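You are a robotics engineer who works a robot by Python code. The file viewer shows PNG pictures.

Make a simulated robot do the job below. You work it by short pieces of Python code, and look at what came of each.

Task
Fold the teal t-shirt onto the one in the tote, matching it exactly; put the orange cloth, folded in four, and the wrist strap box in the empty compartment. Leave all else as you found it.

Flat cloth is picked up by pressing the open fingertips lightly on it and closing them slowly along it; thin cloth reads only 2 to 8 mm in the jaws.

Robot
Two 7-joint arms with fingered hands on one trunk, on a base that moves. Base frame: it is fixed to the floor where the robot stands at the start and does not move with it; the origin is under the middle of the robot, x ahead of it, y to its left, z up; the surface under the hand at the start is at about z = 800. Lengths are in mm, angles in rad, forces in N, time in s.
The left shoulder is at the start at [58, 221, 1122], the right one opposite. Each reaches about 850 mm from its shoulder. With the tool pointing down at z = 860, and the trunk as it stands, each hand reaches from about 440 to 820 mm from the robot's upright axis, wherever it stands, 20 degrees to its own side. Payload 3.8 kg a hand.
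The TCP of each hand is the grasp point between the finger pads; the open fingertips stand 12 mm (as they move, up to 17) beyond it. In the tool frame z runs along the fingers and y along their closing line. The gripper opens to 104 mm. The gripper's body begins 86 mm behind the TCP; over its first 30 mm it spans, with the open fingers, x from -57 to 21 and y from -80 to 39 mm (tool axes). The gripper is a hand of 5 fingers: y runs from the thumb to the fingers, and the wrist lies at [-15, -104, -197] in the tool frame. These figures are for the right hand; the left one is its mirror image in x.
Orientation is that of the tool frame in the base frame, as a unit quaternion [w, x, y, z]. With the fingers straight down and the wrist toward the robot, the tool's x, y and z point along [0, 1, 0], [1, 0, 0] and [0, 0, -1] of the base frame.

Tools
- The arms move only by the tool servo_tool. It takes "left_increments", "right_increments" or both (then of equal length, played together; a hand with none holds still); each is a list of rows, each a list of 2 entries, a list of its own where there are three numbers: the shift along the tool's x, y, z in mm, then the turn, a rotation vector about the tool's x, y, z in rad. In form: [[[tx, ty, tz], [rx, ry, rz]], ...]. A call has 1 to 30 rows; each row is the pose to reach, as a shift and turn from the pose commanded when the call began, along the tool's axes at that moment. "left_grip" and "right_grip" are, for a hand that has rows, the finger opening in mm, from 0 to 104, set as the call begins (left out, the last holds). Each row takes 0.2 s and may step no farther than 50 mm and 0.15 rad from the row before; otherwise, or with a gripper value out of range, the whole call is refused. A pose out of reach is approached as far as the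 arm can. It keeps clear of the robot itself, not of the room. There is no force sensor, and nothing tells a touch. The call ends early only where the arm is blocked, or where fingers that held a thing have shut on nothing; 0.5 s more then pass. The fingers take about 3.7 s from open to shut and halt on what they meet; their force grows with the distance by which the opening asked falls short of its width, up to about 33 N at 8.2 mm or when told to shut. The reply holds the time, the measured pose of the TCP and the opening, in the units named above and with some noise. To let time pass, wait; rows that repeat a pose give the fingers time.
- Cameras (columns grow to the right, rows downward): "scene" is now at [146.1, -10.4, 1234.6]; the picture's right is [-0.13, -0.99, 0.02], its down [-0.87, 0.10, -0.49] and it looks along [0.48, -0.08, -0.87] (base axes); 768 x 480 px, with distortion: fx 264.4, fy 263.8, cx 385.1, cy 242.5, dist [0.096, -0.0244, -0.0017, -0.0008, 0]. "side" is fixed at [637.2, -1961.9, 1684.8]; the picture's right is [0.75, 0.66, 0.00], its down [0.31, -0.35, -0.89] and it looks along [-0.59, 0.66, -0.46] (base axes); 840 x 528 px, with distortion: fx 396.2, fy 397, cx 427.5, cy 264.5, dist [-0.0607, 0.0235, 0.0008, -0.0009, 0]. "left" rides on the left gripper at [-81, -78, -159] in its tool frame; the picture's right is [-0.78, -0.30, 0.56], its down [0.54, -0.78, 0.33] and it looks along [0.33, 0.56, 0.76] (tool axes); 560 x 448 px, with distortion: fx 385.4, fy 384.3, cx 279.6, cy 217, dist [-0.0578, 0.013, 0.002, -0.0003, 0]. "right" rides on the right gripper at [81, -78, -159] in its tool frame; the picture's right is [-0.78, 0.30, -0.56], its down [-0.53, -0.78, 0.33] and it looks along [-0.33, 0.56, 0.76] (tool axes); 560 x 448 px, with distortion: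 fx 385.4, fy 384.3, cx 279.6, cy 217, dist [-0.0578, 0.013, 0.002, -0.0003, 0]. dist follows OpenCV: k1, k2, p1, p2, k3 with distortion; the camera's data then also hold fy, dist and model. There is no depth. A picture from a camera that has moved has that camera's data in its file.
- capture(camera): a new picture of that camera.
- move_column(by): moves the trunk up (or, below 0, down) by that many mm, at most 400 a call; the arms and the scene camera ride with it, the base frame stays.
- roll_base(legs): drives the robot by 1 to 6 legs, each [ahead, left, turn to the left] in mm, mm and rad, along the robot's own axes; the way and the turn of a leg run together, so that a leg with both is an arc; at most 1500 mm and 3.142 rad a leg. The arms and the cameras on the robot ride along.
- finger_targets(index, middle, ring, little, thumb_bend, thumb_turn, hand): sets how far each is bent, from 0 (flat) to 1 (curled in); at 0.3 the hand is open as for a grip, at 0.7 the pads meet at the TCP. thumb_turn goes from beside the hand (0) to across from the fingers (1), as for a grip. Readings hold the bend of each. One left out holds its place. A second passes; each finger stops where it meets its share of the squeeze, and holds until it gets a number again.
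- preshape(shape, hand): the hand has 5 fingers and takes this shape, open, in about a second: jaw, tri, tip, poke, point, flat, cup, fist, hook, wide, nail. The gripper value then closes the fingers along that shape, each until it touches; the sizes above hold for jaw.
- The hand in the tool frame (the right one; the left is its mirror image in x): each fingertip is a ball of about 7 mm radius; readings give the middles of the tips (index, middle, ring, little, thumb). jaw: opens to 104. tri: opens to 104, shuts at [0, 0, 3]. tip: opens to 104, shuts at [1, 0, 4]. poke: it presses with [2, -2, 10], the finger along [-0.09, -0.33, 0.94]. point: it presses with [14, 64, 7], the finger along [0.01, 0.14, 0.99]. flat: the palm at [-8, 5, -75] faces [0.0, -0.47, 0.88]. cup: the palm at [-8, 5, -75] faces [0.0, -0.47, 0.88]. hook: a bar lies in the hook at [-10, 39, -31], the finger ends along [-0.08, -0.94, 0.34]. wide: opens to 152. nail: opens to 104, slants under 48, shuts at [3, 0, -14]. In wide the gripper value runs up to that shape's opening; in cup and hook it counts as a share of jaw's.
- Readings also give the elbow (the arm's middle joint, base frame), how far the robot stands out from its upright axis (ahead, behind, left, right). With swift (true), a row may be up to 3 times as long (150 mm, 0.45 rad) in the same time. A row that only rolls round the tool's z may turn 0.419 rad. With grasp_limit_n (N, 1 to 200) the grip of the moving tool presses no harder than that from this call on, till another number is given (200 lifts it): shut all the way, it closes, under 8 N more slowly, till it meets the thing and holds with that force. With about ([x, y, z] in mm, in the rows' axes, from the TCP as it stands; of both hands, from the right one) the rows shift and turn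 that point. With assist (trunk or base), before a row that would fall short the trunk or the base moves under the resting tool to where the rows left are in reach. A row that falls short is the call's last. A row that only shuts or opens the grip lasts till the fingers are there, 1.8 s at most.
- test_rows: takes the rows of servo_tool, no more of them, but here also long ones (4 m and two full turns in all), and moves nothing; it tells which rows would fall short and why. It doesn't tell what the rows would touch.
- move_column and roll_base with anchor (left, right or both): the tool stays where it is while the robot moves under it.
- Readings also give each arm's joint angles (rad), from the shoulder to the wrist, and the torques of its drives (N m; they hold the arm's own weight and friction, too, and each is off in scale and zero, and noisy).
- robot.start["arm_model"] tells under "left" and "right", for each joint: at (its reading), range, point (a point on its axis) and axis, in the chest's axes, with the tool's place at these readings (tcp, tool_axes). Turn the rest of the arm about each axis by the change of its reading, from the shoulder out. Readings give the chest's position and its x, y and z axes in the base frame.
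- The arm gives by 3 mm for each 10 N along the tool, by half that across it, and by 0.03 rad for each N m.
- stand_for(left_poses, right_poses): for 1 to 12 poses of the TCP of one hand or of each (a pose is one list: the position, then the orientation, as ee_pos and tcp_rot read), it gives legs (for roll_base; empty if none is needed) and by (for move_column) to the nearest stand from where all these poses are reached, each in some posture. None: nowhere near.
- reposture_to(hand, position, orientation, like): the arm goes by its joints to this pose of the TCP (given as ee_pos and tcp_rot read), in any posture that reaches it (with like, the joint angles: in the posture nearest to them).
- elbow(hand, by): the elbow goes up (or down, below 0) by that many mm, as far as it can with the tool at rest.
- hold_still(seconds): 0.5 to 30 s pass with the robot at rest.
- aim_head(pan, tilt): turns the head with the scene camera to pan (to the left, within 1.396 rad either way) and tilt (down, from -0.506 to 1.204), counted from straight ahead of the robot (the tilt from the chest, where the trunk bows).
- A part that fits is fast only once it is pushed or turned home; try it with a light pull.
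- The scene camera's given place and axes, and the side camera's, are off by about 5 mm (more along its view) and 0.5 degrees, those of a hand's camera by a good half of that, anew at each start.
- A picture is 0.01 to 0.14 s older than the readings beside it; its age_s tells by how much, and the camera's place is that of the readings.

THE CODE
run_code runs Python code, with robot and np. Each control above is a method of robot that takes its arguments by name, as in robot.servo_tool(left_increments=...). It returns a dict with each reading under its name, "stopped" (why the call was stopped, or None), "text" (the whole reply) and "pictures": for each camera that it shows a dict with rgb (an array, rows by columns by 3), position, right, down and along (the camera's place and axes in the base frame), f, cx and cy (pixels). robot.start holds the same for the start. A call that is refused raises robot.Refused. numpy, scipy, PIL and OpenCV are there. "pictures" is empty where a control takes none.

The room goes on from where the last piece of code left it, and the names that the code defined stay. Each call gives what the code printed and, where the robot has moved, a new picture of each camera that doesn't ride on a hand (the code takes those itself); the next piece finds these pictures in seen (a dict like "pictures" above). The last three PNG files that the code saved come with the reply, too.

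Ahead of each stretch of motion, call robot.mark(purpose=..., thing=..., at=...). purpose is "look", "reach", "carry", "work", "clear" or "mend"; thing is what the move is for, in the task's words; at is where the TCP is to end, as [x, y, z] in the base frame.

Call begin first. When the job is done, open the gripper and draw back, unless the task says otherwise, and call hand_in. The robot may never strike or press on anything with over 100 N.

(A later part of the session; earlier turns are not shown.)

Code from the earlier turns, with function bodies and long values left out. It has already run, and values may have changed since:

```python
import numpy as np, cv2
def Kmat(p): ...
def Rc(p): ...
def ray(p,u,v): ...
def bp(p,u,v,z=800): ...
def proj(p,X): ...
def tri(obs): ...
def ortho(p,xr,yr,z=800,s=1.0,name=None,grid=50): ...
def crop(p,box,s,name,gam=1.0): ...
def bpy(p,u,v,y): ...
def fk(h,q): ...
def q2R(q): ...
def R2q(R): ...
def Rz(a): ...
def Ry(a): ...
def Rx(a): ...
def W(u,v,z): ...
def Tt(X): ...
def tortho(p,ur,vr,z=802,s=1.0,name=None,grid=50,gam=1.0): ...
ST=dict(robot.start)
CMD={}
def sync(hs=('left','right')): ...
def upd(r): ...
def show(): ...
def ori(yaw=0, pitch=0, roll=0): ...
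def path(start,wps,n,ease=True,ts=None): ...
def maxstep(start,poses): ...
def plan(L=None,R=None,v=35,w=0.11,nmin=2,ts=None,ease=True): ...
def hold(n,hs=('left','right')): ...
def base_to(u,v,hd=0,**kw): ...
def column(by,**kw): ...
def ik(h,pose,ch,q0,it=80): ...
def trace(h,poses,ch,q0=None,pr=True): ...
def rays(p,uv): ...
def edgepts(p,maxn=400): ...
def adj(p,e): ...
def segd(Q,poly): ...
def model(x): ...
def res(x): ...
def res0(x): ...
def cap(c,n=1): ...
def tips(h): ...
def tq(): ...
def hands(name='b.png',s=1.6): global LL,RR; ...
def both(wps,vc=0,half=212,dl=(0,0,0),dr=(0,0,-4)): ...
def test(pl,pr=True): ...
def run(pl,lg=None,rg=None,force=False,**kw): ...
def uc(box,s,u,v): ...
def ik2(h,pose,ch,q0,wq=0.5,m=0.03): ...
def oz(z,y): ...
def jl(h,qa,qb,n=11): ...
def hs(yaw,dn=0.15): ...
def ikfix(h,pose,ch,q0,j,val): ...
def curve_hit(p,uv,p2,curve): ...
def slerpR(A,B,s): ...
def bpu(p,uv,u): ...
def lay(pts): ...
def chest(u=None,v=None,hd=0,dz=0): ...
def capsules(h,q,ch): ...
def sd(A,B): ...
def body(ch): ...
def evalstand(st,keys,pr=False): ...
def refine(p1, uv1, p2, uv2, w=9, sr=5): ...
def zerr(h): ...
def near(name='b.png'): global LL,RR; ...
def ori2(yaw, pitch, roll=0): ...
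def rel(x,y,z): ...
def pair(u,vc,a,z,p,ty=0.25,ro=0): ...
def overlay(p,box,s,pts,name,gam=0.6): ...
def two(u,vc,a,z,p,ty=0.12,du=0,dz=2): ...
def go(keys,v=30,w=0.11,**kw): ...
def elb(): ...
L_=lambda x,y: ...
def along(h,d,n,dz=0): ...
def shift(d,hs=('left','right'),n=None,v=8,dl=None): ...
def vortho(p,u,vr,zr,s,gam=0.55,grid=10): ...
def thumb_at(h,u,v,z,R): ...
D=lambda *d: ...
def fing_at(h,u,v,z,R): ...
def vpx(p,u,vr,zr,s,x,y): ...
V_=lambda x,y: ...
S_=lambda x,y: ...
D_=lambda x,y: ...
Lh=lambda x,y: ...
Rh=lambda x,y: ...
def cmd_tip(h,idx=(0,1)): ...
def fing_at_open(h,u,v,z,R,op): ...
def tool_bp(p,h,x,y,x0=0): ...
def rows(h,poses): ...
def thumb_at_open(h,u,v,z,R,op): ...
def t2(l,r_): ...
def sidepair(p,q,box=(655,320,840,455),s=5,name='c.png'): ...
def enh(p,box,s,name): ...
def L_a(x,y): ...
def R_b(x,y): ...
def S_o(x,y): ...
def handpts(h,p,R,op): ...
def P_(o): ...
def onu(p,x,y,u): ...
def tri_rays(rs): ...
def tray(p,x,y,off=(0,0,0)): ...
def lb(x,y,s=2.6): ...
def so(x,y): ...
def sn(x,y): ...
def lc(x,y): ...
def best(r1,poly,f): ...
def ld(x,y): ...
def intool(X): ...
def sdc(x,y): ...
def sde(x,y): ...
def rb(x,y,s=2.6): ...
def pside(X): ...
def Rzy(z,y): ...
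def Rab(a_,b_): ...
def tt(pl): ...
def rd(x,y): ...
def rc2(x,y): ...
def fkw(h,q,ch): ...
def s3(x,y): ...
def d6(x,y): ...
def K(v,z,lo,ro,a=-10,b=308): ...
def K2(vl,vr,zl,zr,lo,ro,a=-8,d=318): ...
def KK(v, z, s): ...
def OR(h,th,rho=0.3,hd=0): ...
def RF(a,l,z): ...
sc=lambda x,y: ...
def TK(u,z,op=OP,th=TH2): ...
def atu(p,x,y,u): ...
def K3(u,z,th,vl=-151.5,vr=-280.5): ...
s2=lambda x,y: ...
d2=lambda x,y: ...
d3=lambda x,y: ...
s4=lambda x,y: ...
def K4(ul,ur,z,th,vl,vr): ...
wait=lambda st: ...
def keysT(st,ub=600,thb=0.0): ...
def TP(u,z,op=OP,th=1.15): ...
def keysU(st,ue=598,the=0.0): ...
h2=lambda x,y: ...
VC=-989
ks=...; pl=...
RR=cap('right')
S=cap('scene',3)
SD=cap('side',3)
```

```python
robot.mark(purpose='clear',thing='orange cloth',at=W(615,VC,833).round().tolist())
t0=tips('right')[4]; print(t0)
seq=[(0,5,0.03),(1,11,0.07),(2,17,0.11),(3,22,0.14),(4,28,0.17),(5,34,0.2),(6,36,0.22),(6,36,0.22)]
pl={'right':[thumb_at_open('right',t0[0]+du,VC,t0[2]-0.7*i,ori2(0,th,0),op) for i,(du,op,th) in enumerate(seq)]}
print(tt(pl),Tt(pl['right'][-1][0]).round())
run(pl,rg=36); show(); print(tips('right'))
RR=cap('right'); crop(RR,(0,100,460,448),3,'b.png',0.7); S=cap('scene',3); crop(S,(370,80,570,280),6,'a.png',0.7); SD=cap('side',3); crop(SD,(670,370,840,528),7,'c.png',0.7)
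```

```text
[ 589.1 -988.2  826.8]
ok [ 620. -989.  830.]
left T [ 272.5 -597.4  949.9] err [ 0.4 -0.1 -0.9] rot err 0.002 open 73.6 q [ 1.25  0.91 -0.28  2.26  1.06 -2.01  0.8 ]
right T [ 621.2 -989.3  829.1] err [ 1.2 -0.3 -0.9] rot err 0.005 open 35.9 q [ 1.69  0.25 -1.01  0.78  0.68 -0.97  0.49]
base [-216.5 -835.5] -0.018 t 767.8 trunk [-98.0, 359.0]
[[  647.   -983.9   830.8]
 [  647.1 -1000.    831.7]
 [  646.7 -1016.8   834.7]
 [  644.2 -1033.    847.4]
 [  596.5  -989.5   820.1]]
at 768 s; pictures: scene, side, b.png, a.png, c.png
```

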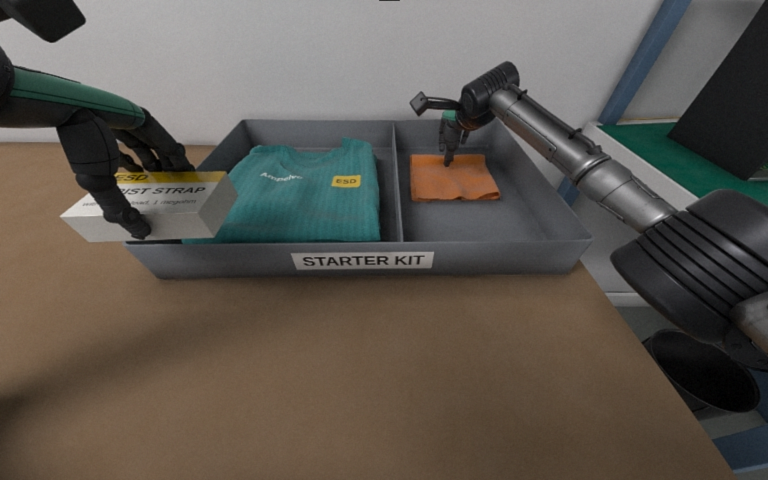

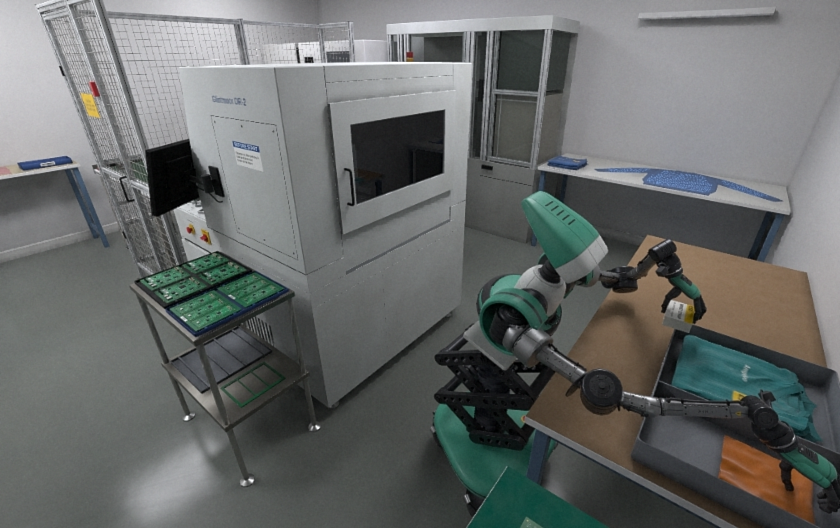

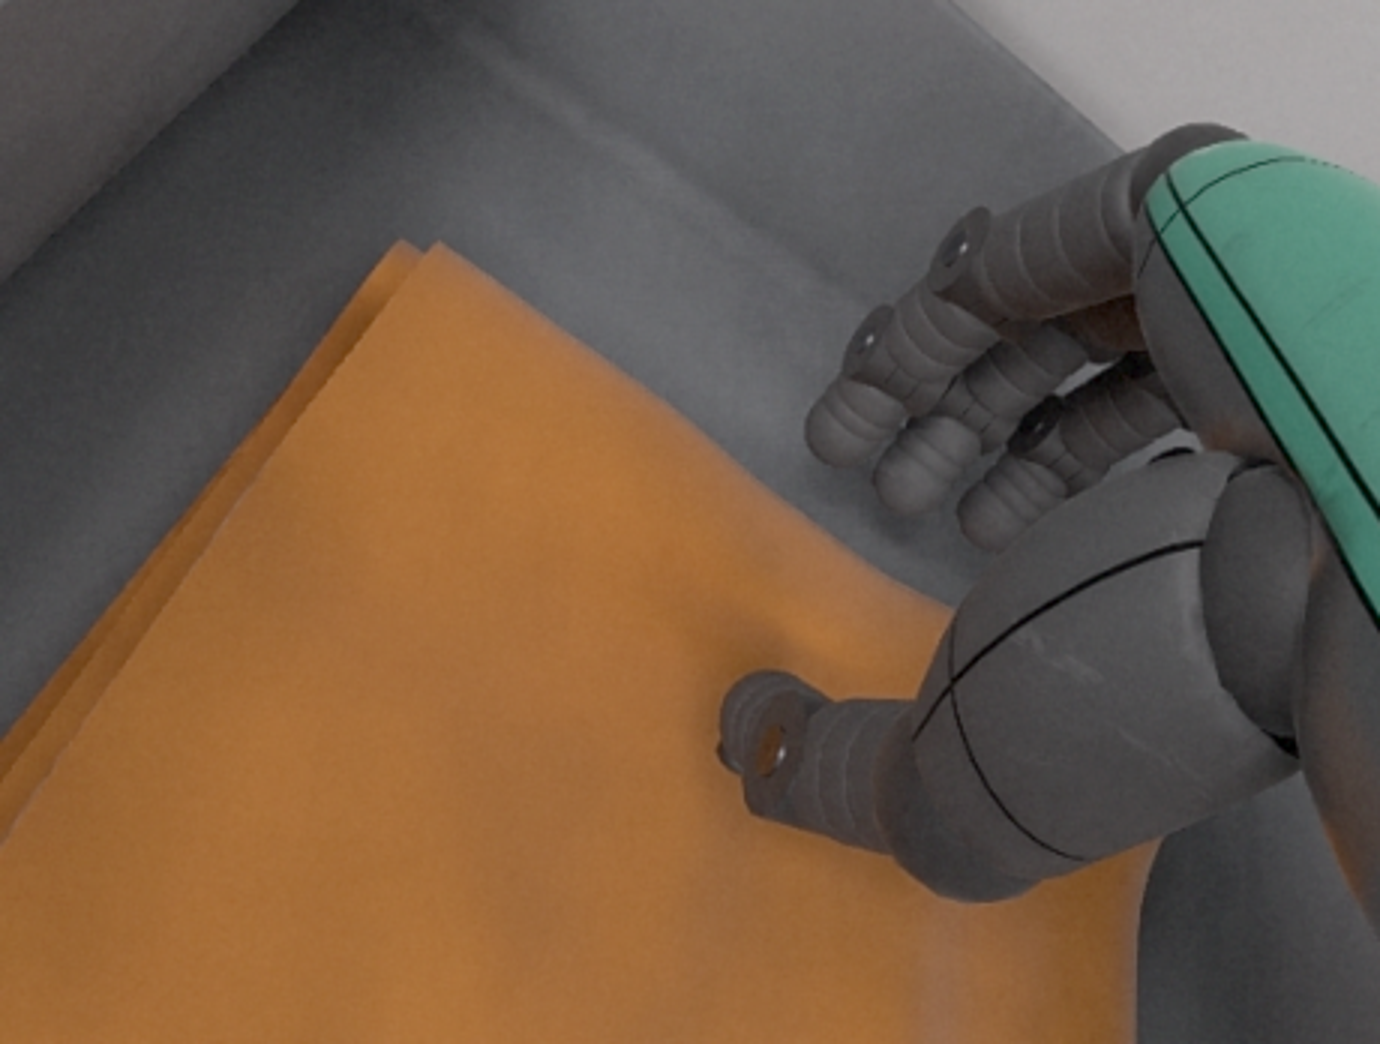

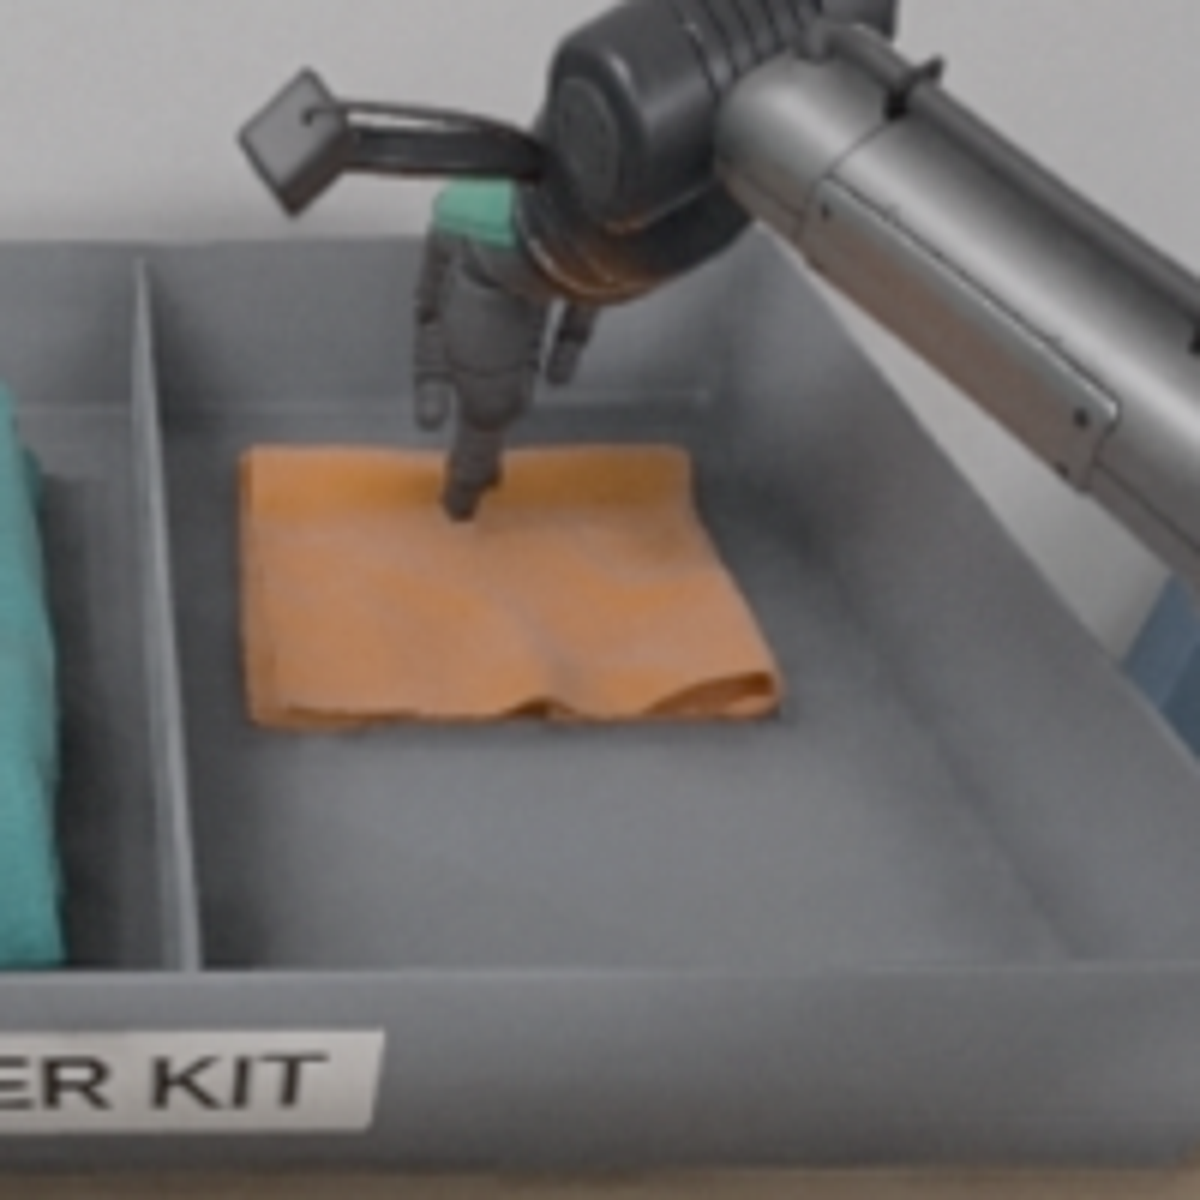

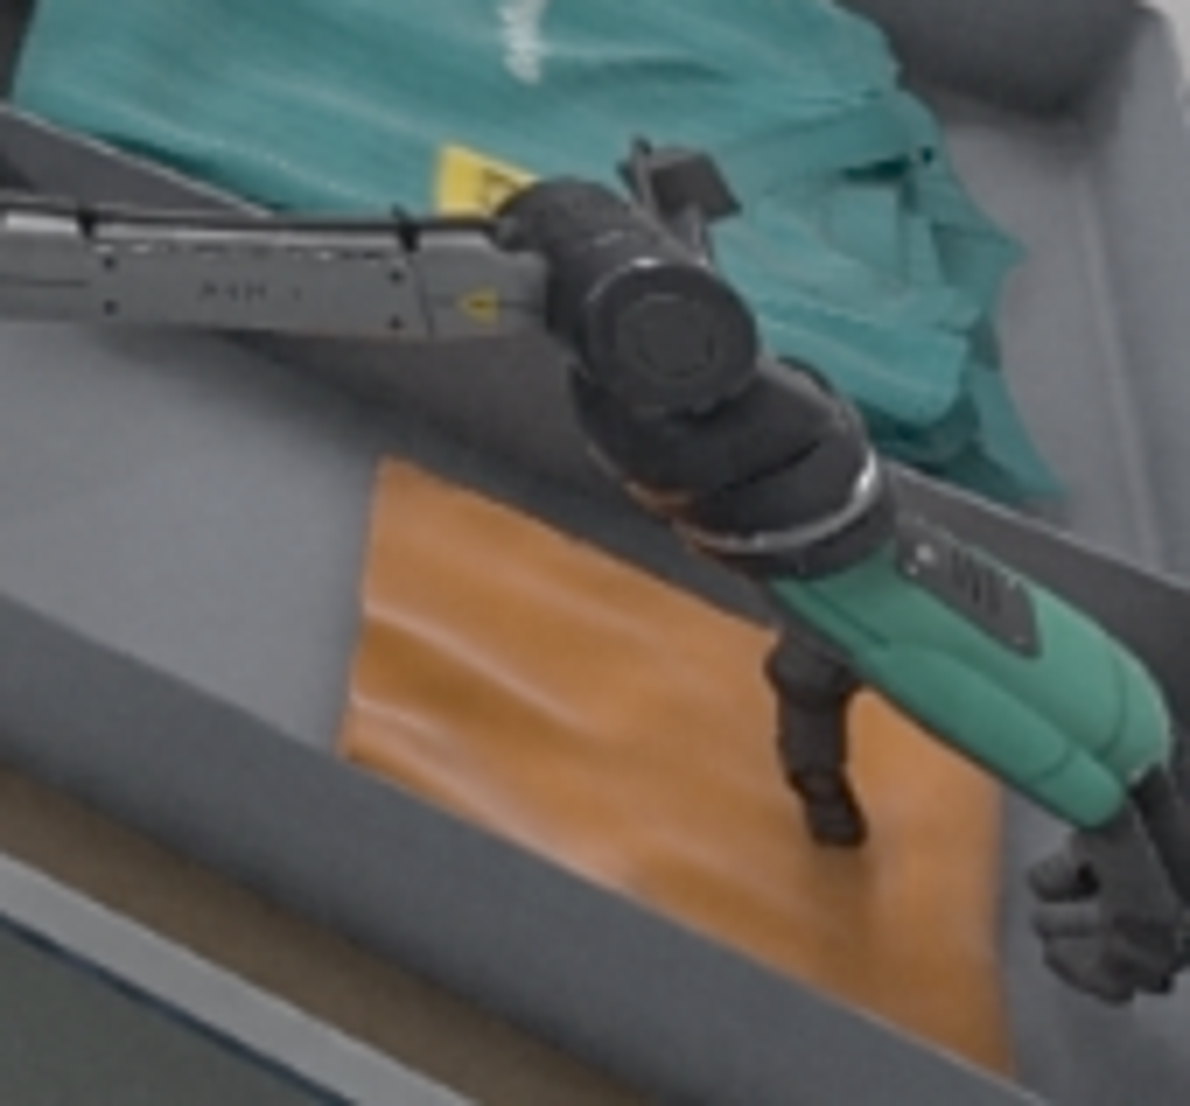

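```python
LL=cap('left',2); crop(LL,(0,0,560,448),2,'b.png',0.7)
_=tortho(S,(240,740),(-1160,-820),z=812,s=2,name='a.png',gam=0.7,grid=20)
p,R=CMD['left']; c=Tt(p)
_=tortho(LL,(int(c[0])-80,int(c[0])+80),(int(c[1])-90,int(c[1])+100),z=c[2]+15.5,s=4,name='c.png',gam=0.8,grid=20); print(c)
VB=-992
L=[(W(300,-640,960),ori2(0,0,0)),(W(345,-780,958),ori2(-0.02,0,0)),(W(366,-930,945),ori2(-0.03,0,0)),(W(368,VB,915),ori2(-0.03,0,0))]
Rr=[(W(612,VC,880),ori2(0,0.22,0)),(W(540,-1070,965),ori2(0,0.3,0)),(W(400,-1200,1005),ori2(-0.05,0.35,0)),(W(310,-1250,1010),ori2(-0.1,0.4,0))]
pl=plan(L=L,R=Rr,v=32,ts=[0,55,150,270,340]); print(len(pl['left']),tt(pl))
ch=chest(); qs={h:np.array(ST[h+'_joint angles']) for h in('left','right')}
for i in range(0,len(pl['left']),2):
    cs={}; out=[]
    for h in qs:
        qs[h],e,pts=ik2(h,pl[h][i],ch,qs[h],wq=2); cs[h]=capsules(h,qs[h],ch); out.append((Tt(pl[h][i][0]).round().tolist(),Tt(pts[3]).round().tolist(),round(e)))
    print(out,round(min(sd(a,b) for a in cs['left'] for b in cs['right'])))
```

```text
[ 272.08168569 -597.23407163  950.8       ]
23 ok
[([273.0, -598.0, 951.0], [51.0, -383.0, 917.0], 0), ([620.0, -989.0, 832.0], [167.0, -1109.0, 953.0], 0)] 340
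[([281.0, -608.0, 955.0], [62.0, -389.0, 922.0], 0), ([619.0, -989.0, 847.0], [167.0, -1110.0, 959.0], 0)] 327
[([297.0, -635.0, 960.0], [85.0, -407.0, 931.0], 0), ([613.0, -989.0, 875.0], [168.0, -1115.0, 969.0], 0)] 292
[([317.0, -681.0, 960.0], [116.0, -438.0, 939.0], 0), ([596.0, -1003.0, 911.0], [161.0, -1142.0, 972.0], 0)] 241
[([336.0, -740.0, 959.0], [146.0, -483.0, 948.0], 0), ([565.0, -1042.0, 947.0], [142.0, -1189.0, 971.0], 0)] 189
[([348.0, -795.0, 958.0], [165.0, -526.0, 957.0], 0), ([530.0, -1081.0, 970.0], [116.0, -1230.0, 968.0], 0)] 139
[([356.0, -844.0, 955.0], [176.0, -566.0, 966.0], 0), ([489.0, -1122.0, 986.0], [82.0, -1268.0, 968.0], 0)] 97
[([363.0, -891.0, 951.0], [180.0, -604.0, 974.0], 0), ([444.0, -1165.0, 998.0], [36.0, -1304.0, 972.0], 0)] 67
[([366.0, -932.0, 945.0], [180.0, -638.0, 981.0], 0), ([398.0, -1201.0, 1005.0], [-21.0, -1332.0, 984.0], 0)] 57
[([368.0, -966.0, 932.0], [176.0, -666.0, 983.0], 0), ([352.0, -1229.0, 1009.0], [-91.0, -1347.0, 1010.0], 0)] 67
[([368.0, -986.0, 919.0], [173.0, -682.0, 981.0], 0), ([321.0, -1245.0, 1010.0], [-140.0, -1346.0, 1029.0], 0)] 86
[([368.0, -992.0, 915.0], [171.0, -687.0, 981.0], 0), ([310.0, -1250.0, 1010.0], [-156.0, -1344.0, 1035.0], 0)] 93
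at 768 s; pictures: scene, side, b.png, a.png, c.png
```

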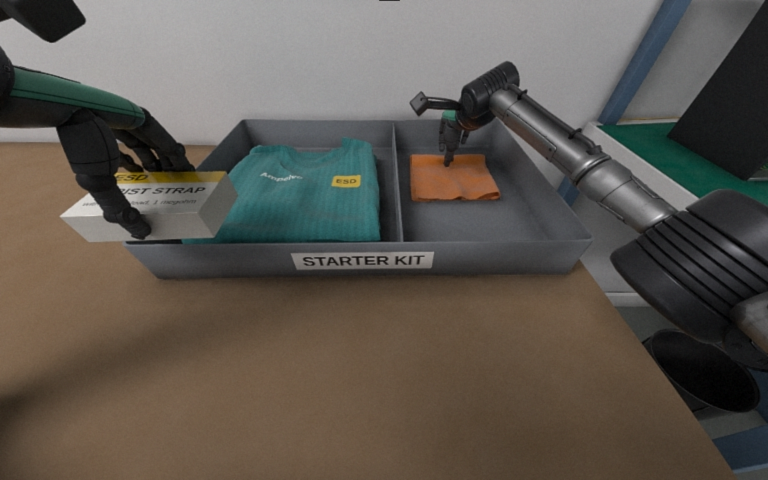

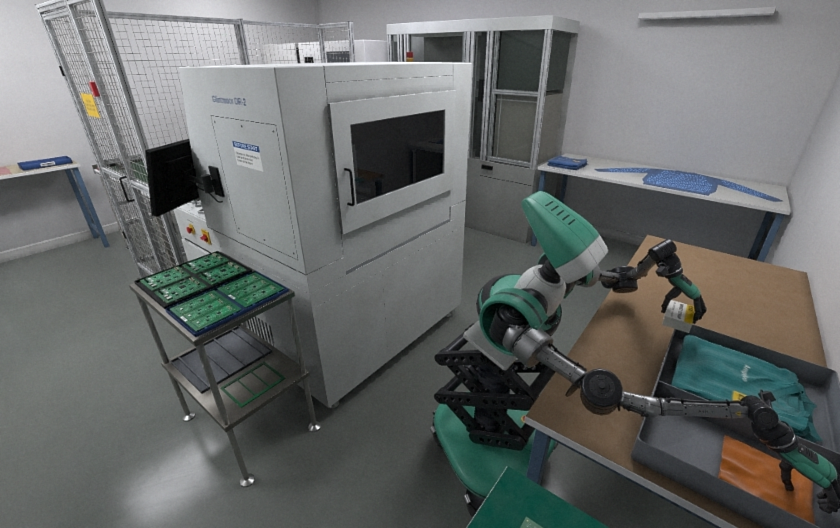

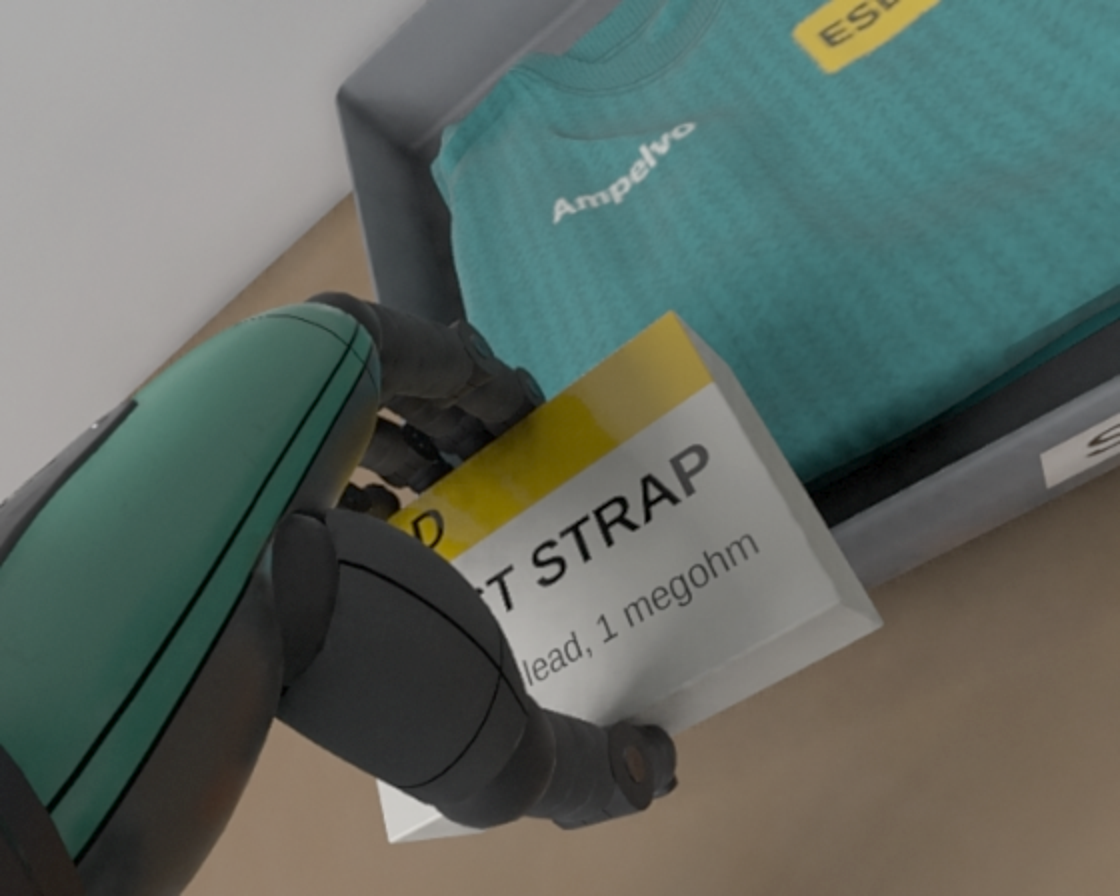

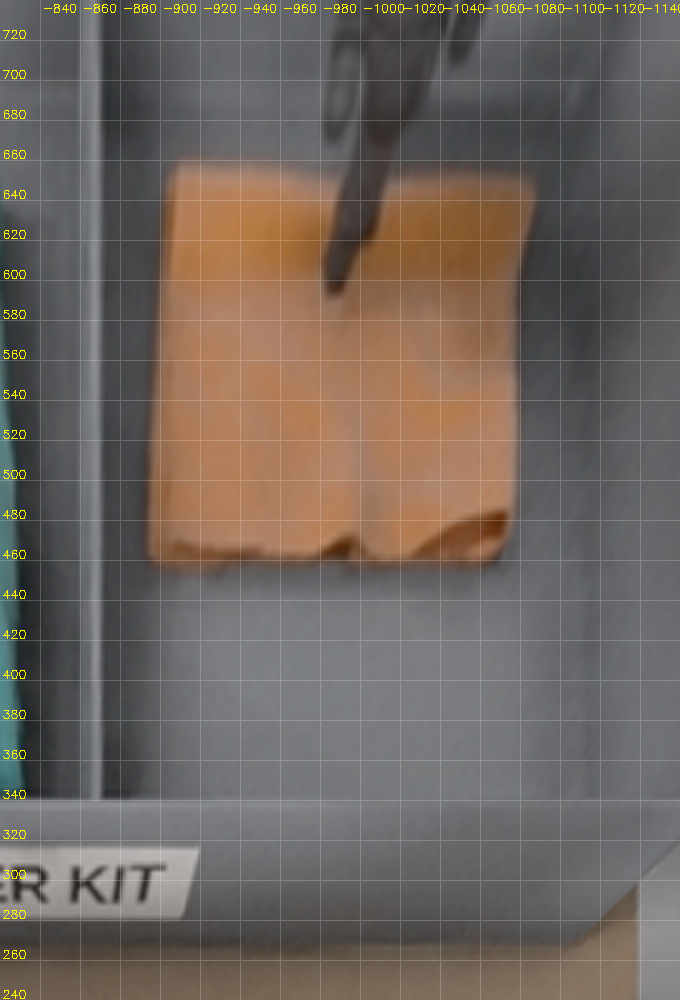

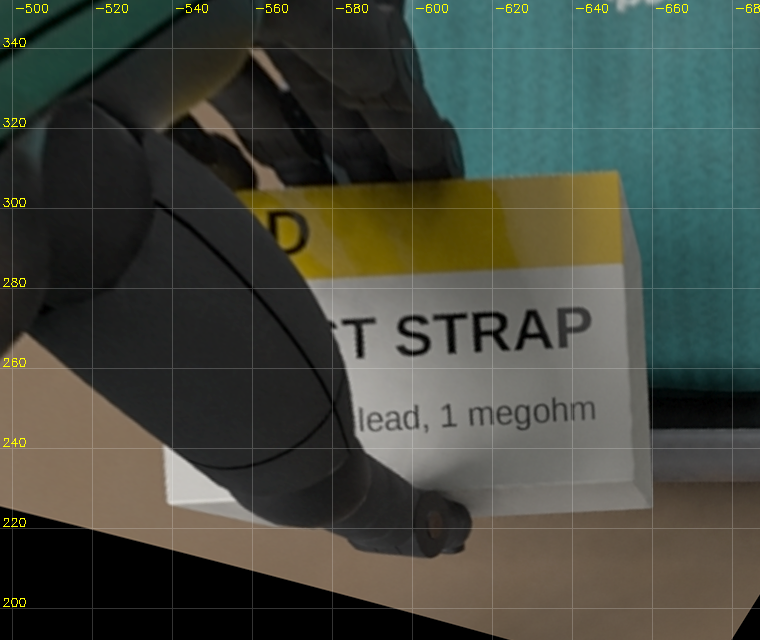

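```python
robot.mark(purpose='carry',thing='wrist strap box',at=W(370,VB,828).round().tolist())
run(pl); show(); elb()
hands('b.png',1.4); S=cap('scene',3); crop(S,(340,40,620,300),5,'a.png',0.7)
_=tortho(LL,(250,520),(-1150,-830),z=808,s=3,name='c.png',gam=0.7,grid=20)
```

```text
left T [ 367.6 -992.   913.9] err [-0.4  0.  -1.1] rot err 0.005 open 73.6 q [ 2.07 -0.06 -1.43  1.27  1.07 -1.58  1.28]
right T [  310. -1250.  1008.] err [-0.  0. -2.] rot err 0.003 open 35.9 q [ 1.41  1.83 -0.67  2.13  1.38 -0.94  0.6 ]
base [-216.5 -835.5] -0.018 t 772.8 trunk [-98.0, 359.0]
elbows [ 171. -665. 1052.] [ -162. -1341.  1047.]
at 773 s; pictures: scene, side, b.png, a.png, c.png
```

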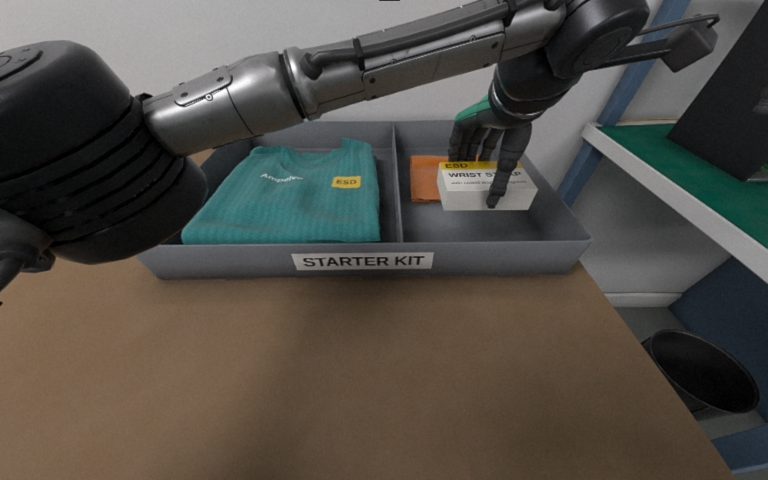

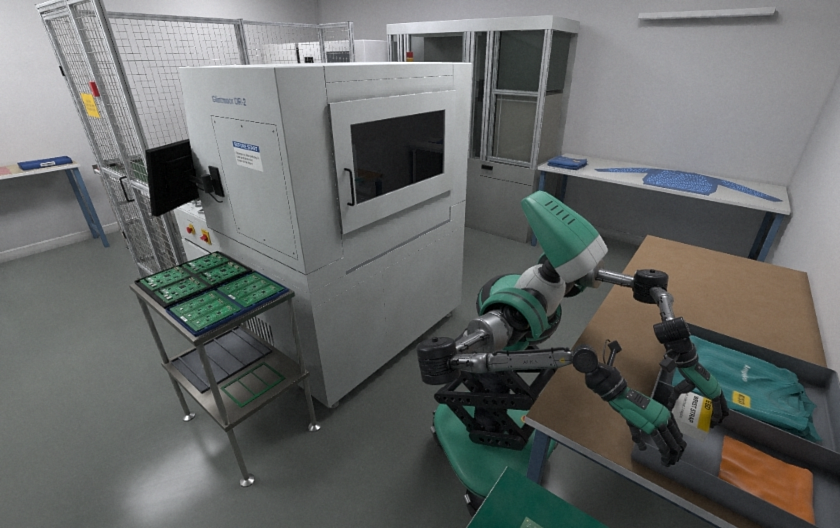

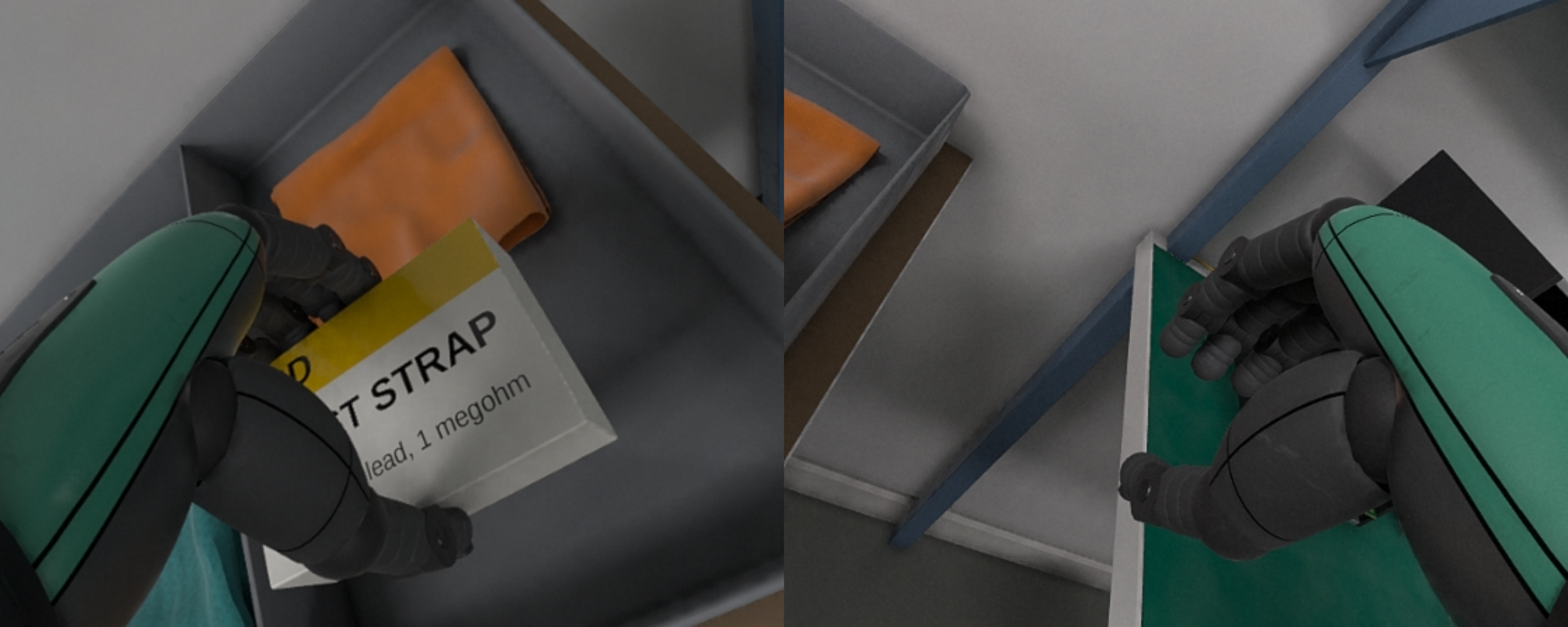

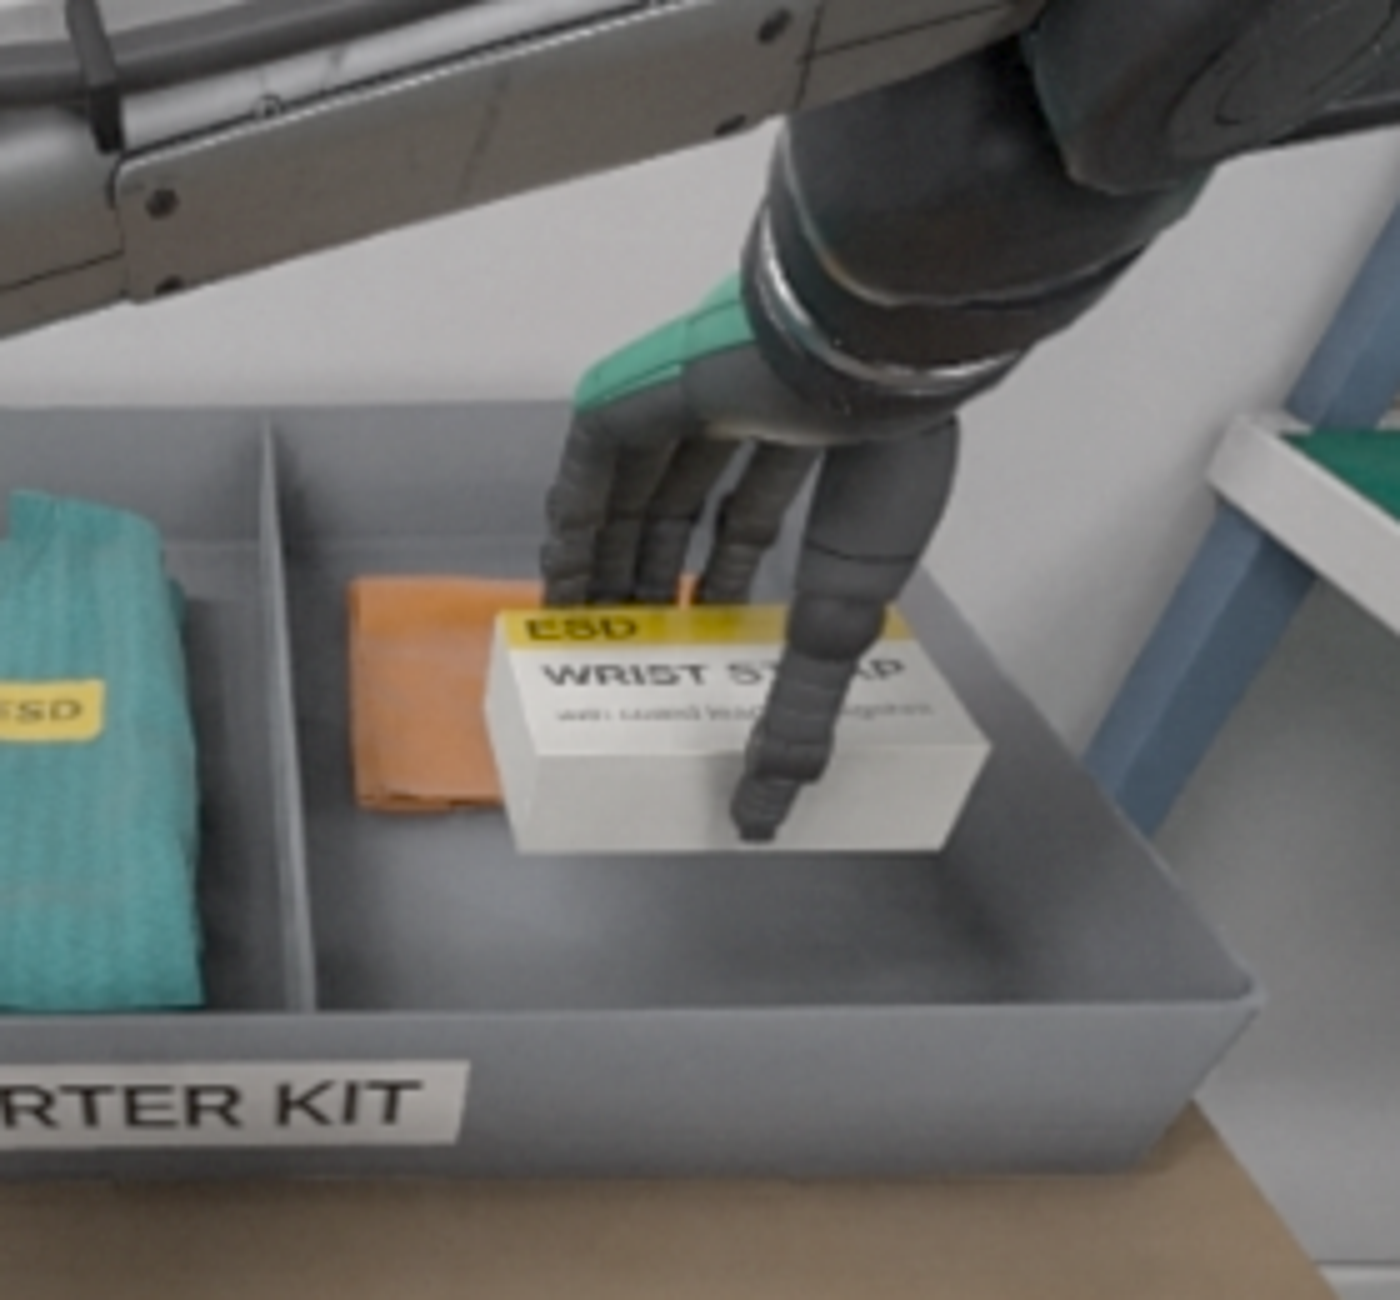

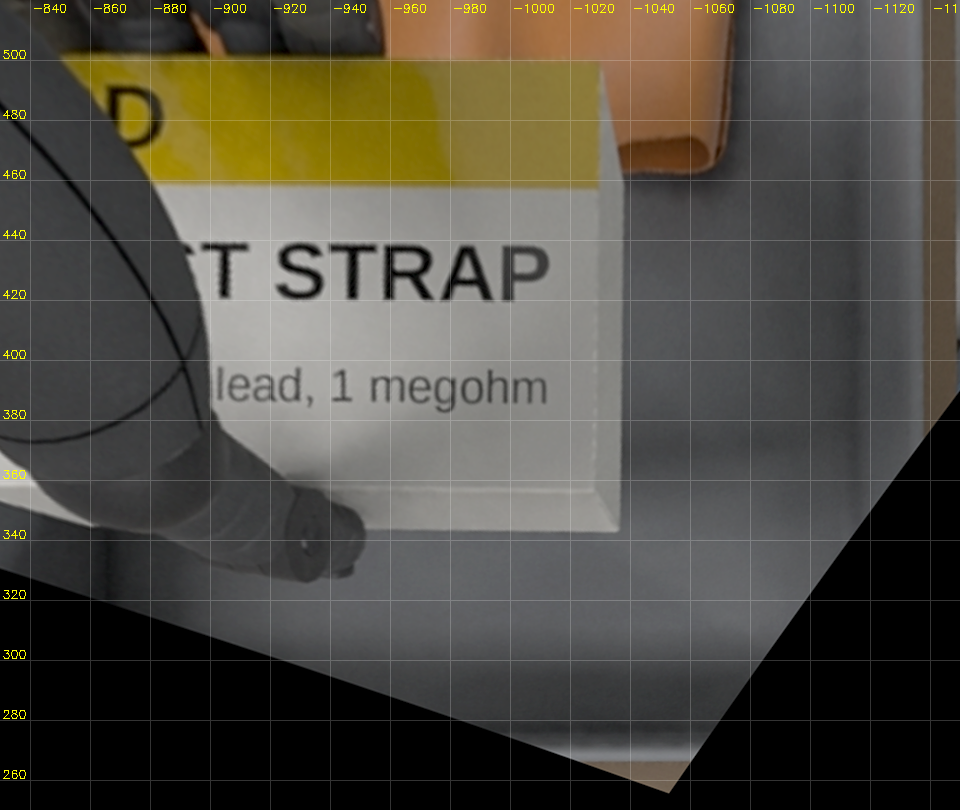

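```python
Rb2=ori2(-0.025,0,0)
pl=plan(L=[(W(373,VB,870),Rb2),(W(373,VB,834),Rb2)],v=16); pl['left']+=[(W(373,VB,z),Rb2) for z in(831,829,827.5)]
print(tt(pl)); run(pl); show(); elb(); print(zerr('left'),ST['left_joint torques'])
LL=cap('left',2); crop(LL,(0,0,560,448),2,'b.png',0.7)
```

```text
ok
left T [ 372.5 -992.3  829.3] err [-0.5 -0.3  1.8] rot err 0.004 open 73.6 q [ 1.98 -0.04 -1.57  1.32  1.01 -1.45  1.38]
right T [  309.7 -1250.1  1008.6] err [-0.3 -0.1 -1.4] rot err 0.003 open 35.9 q [ 1.42  1.83 -0.66  2.13  1.38 -0.94  0.59]
base [-216.5 -835.5] -0.018 t 775.0 trunk [-98.0, 359.0]
elbows [ 177. -659. 1019.] [ -161. -1341.  1045.]
1.7999999999999545 [12.92, 0.05, 5.91, 0.07, -0.27, 0.26, 0.0]
at 775 s; pictures: scene, side, b.png
```

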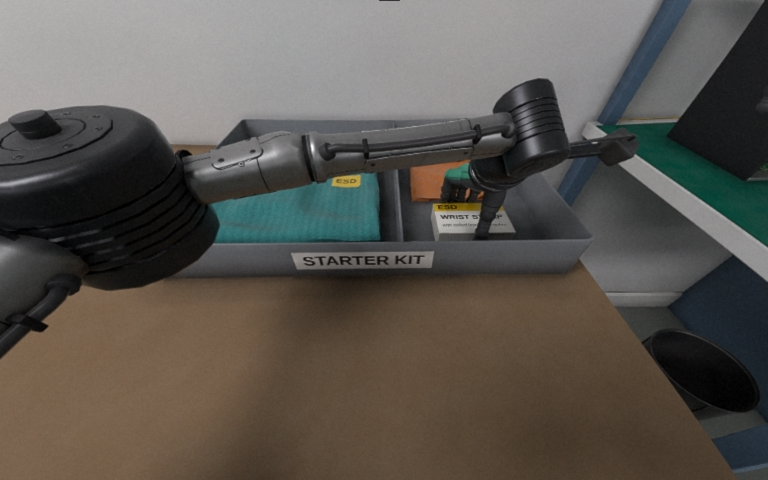

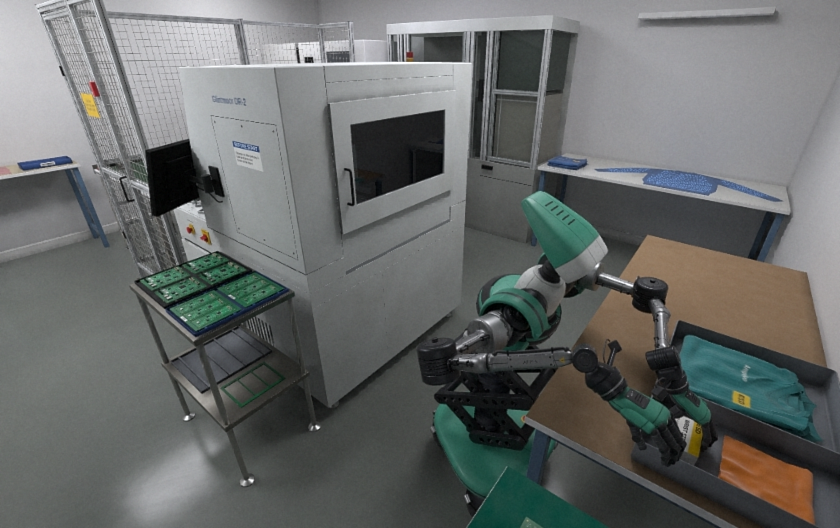

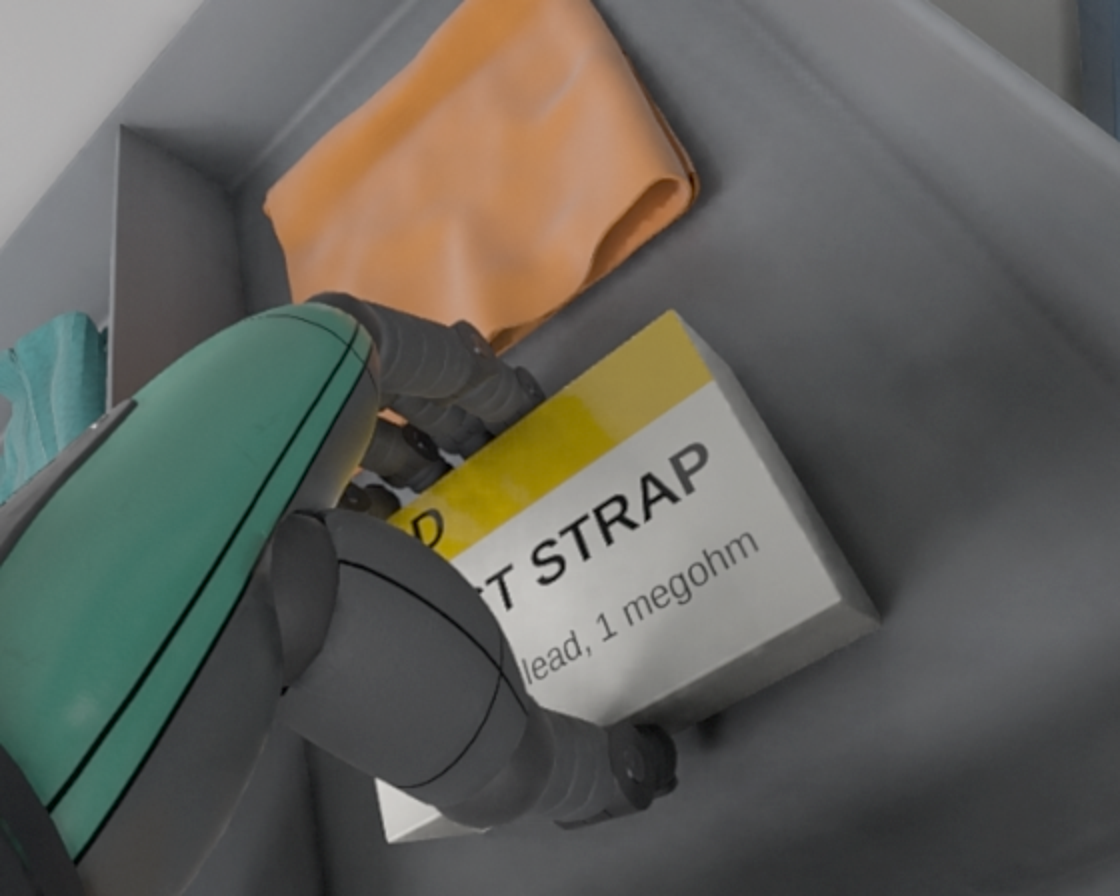

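```python
robot.mark(purpose='clear',thing='wrist strap box',at=W(290,-560,1000).round().tolist())
run({'left':[(W(372.5,VB,829),Rb2)]*6},lg=100); show(); print(tips('left'))
pl=plan(L=[(W(372,VB,885),Rb2),(W(365,-950,965),ori2(0,0.05,0)),(W(335,-760,1005),ori2(0,0.25,0)),(W(310,-560,1010),ori2(0.05,0.4,0))],v=34,ts=[0,75,170,370,570]); print(len(pl['left']),tt(pl))
run(pl); show(); elb()
S=cap('scene',4); crop(S,(130,90,620,300),3.2,'a.png',0.8); SD=cap('side',4); crop(SD,(620,300,840,528),5,'c.png',0.7)
_=tortho(S,(240,740),(-1160,-460),z=825,s=2,name='b.png',gam=0.7,grid=50)
```

```text
left T [ 372.2 -992.7  827.6] err [-0.3 -0.7 -1.4] rot err 0.006 open 94.3 q [ 1.97 -0.04 -1.57  1.32  1.01 -1.45  1.38]
right T [  310.5 -1250.1  1008.5] err [ 0.5 -0.1 -1.5] rot err 0.003 open 35.9 q [ 1.42  1.83 -0.66  2.13  1.39 -0.94  0.59]
base [-216.5 -835.5] -0.018 t 776.7 trunk [-98.0, 359.0]
[[ 429.1 -999.7  825.1]
 [ 429.6 -982.9  824.2]
 [ 430.2 -965.8  827. ]
 [ 428.6 -951.4  846.2]
 [ 315.4 -991.1  826.6]]
23 ok
left T [ 309.8 -560.4 1008.9] err [-0.2 -0.4 -1.1] rot err 0.002 open 94.3 q [ 2.14  1.49 -1.25  2.35  1.14 -1.32  0.95]
right T [  310.3 -1250.   1008.5] err [ 0.3  0.  -1.5] rot err 0.003 open 35.9 q [ 1.42  1.83 -0.67  2.13  1.38 -0.95  0.59]
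base [-216.5 -835.5] -0.018 t 781.6 trunk [-98.0, 359.0]
elbows [ -61. -325. 1019.] [ -161. -1341.  1045.]
at 782 s; pictures: scene, side, a.png, c.png, b.png
```

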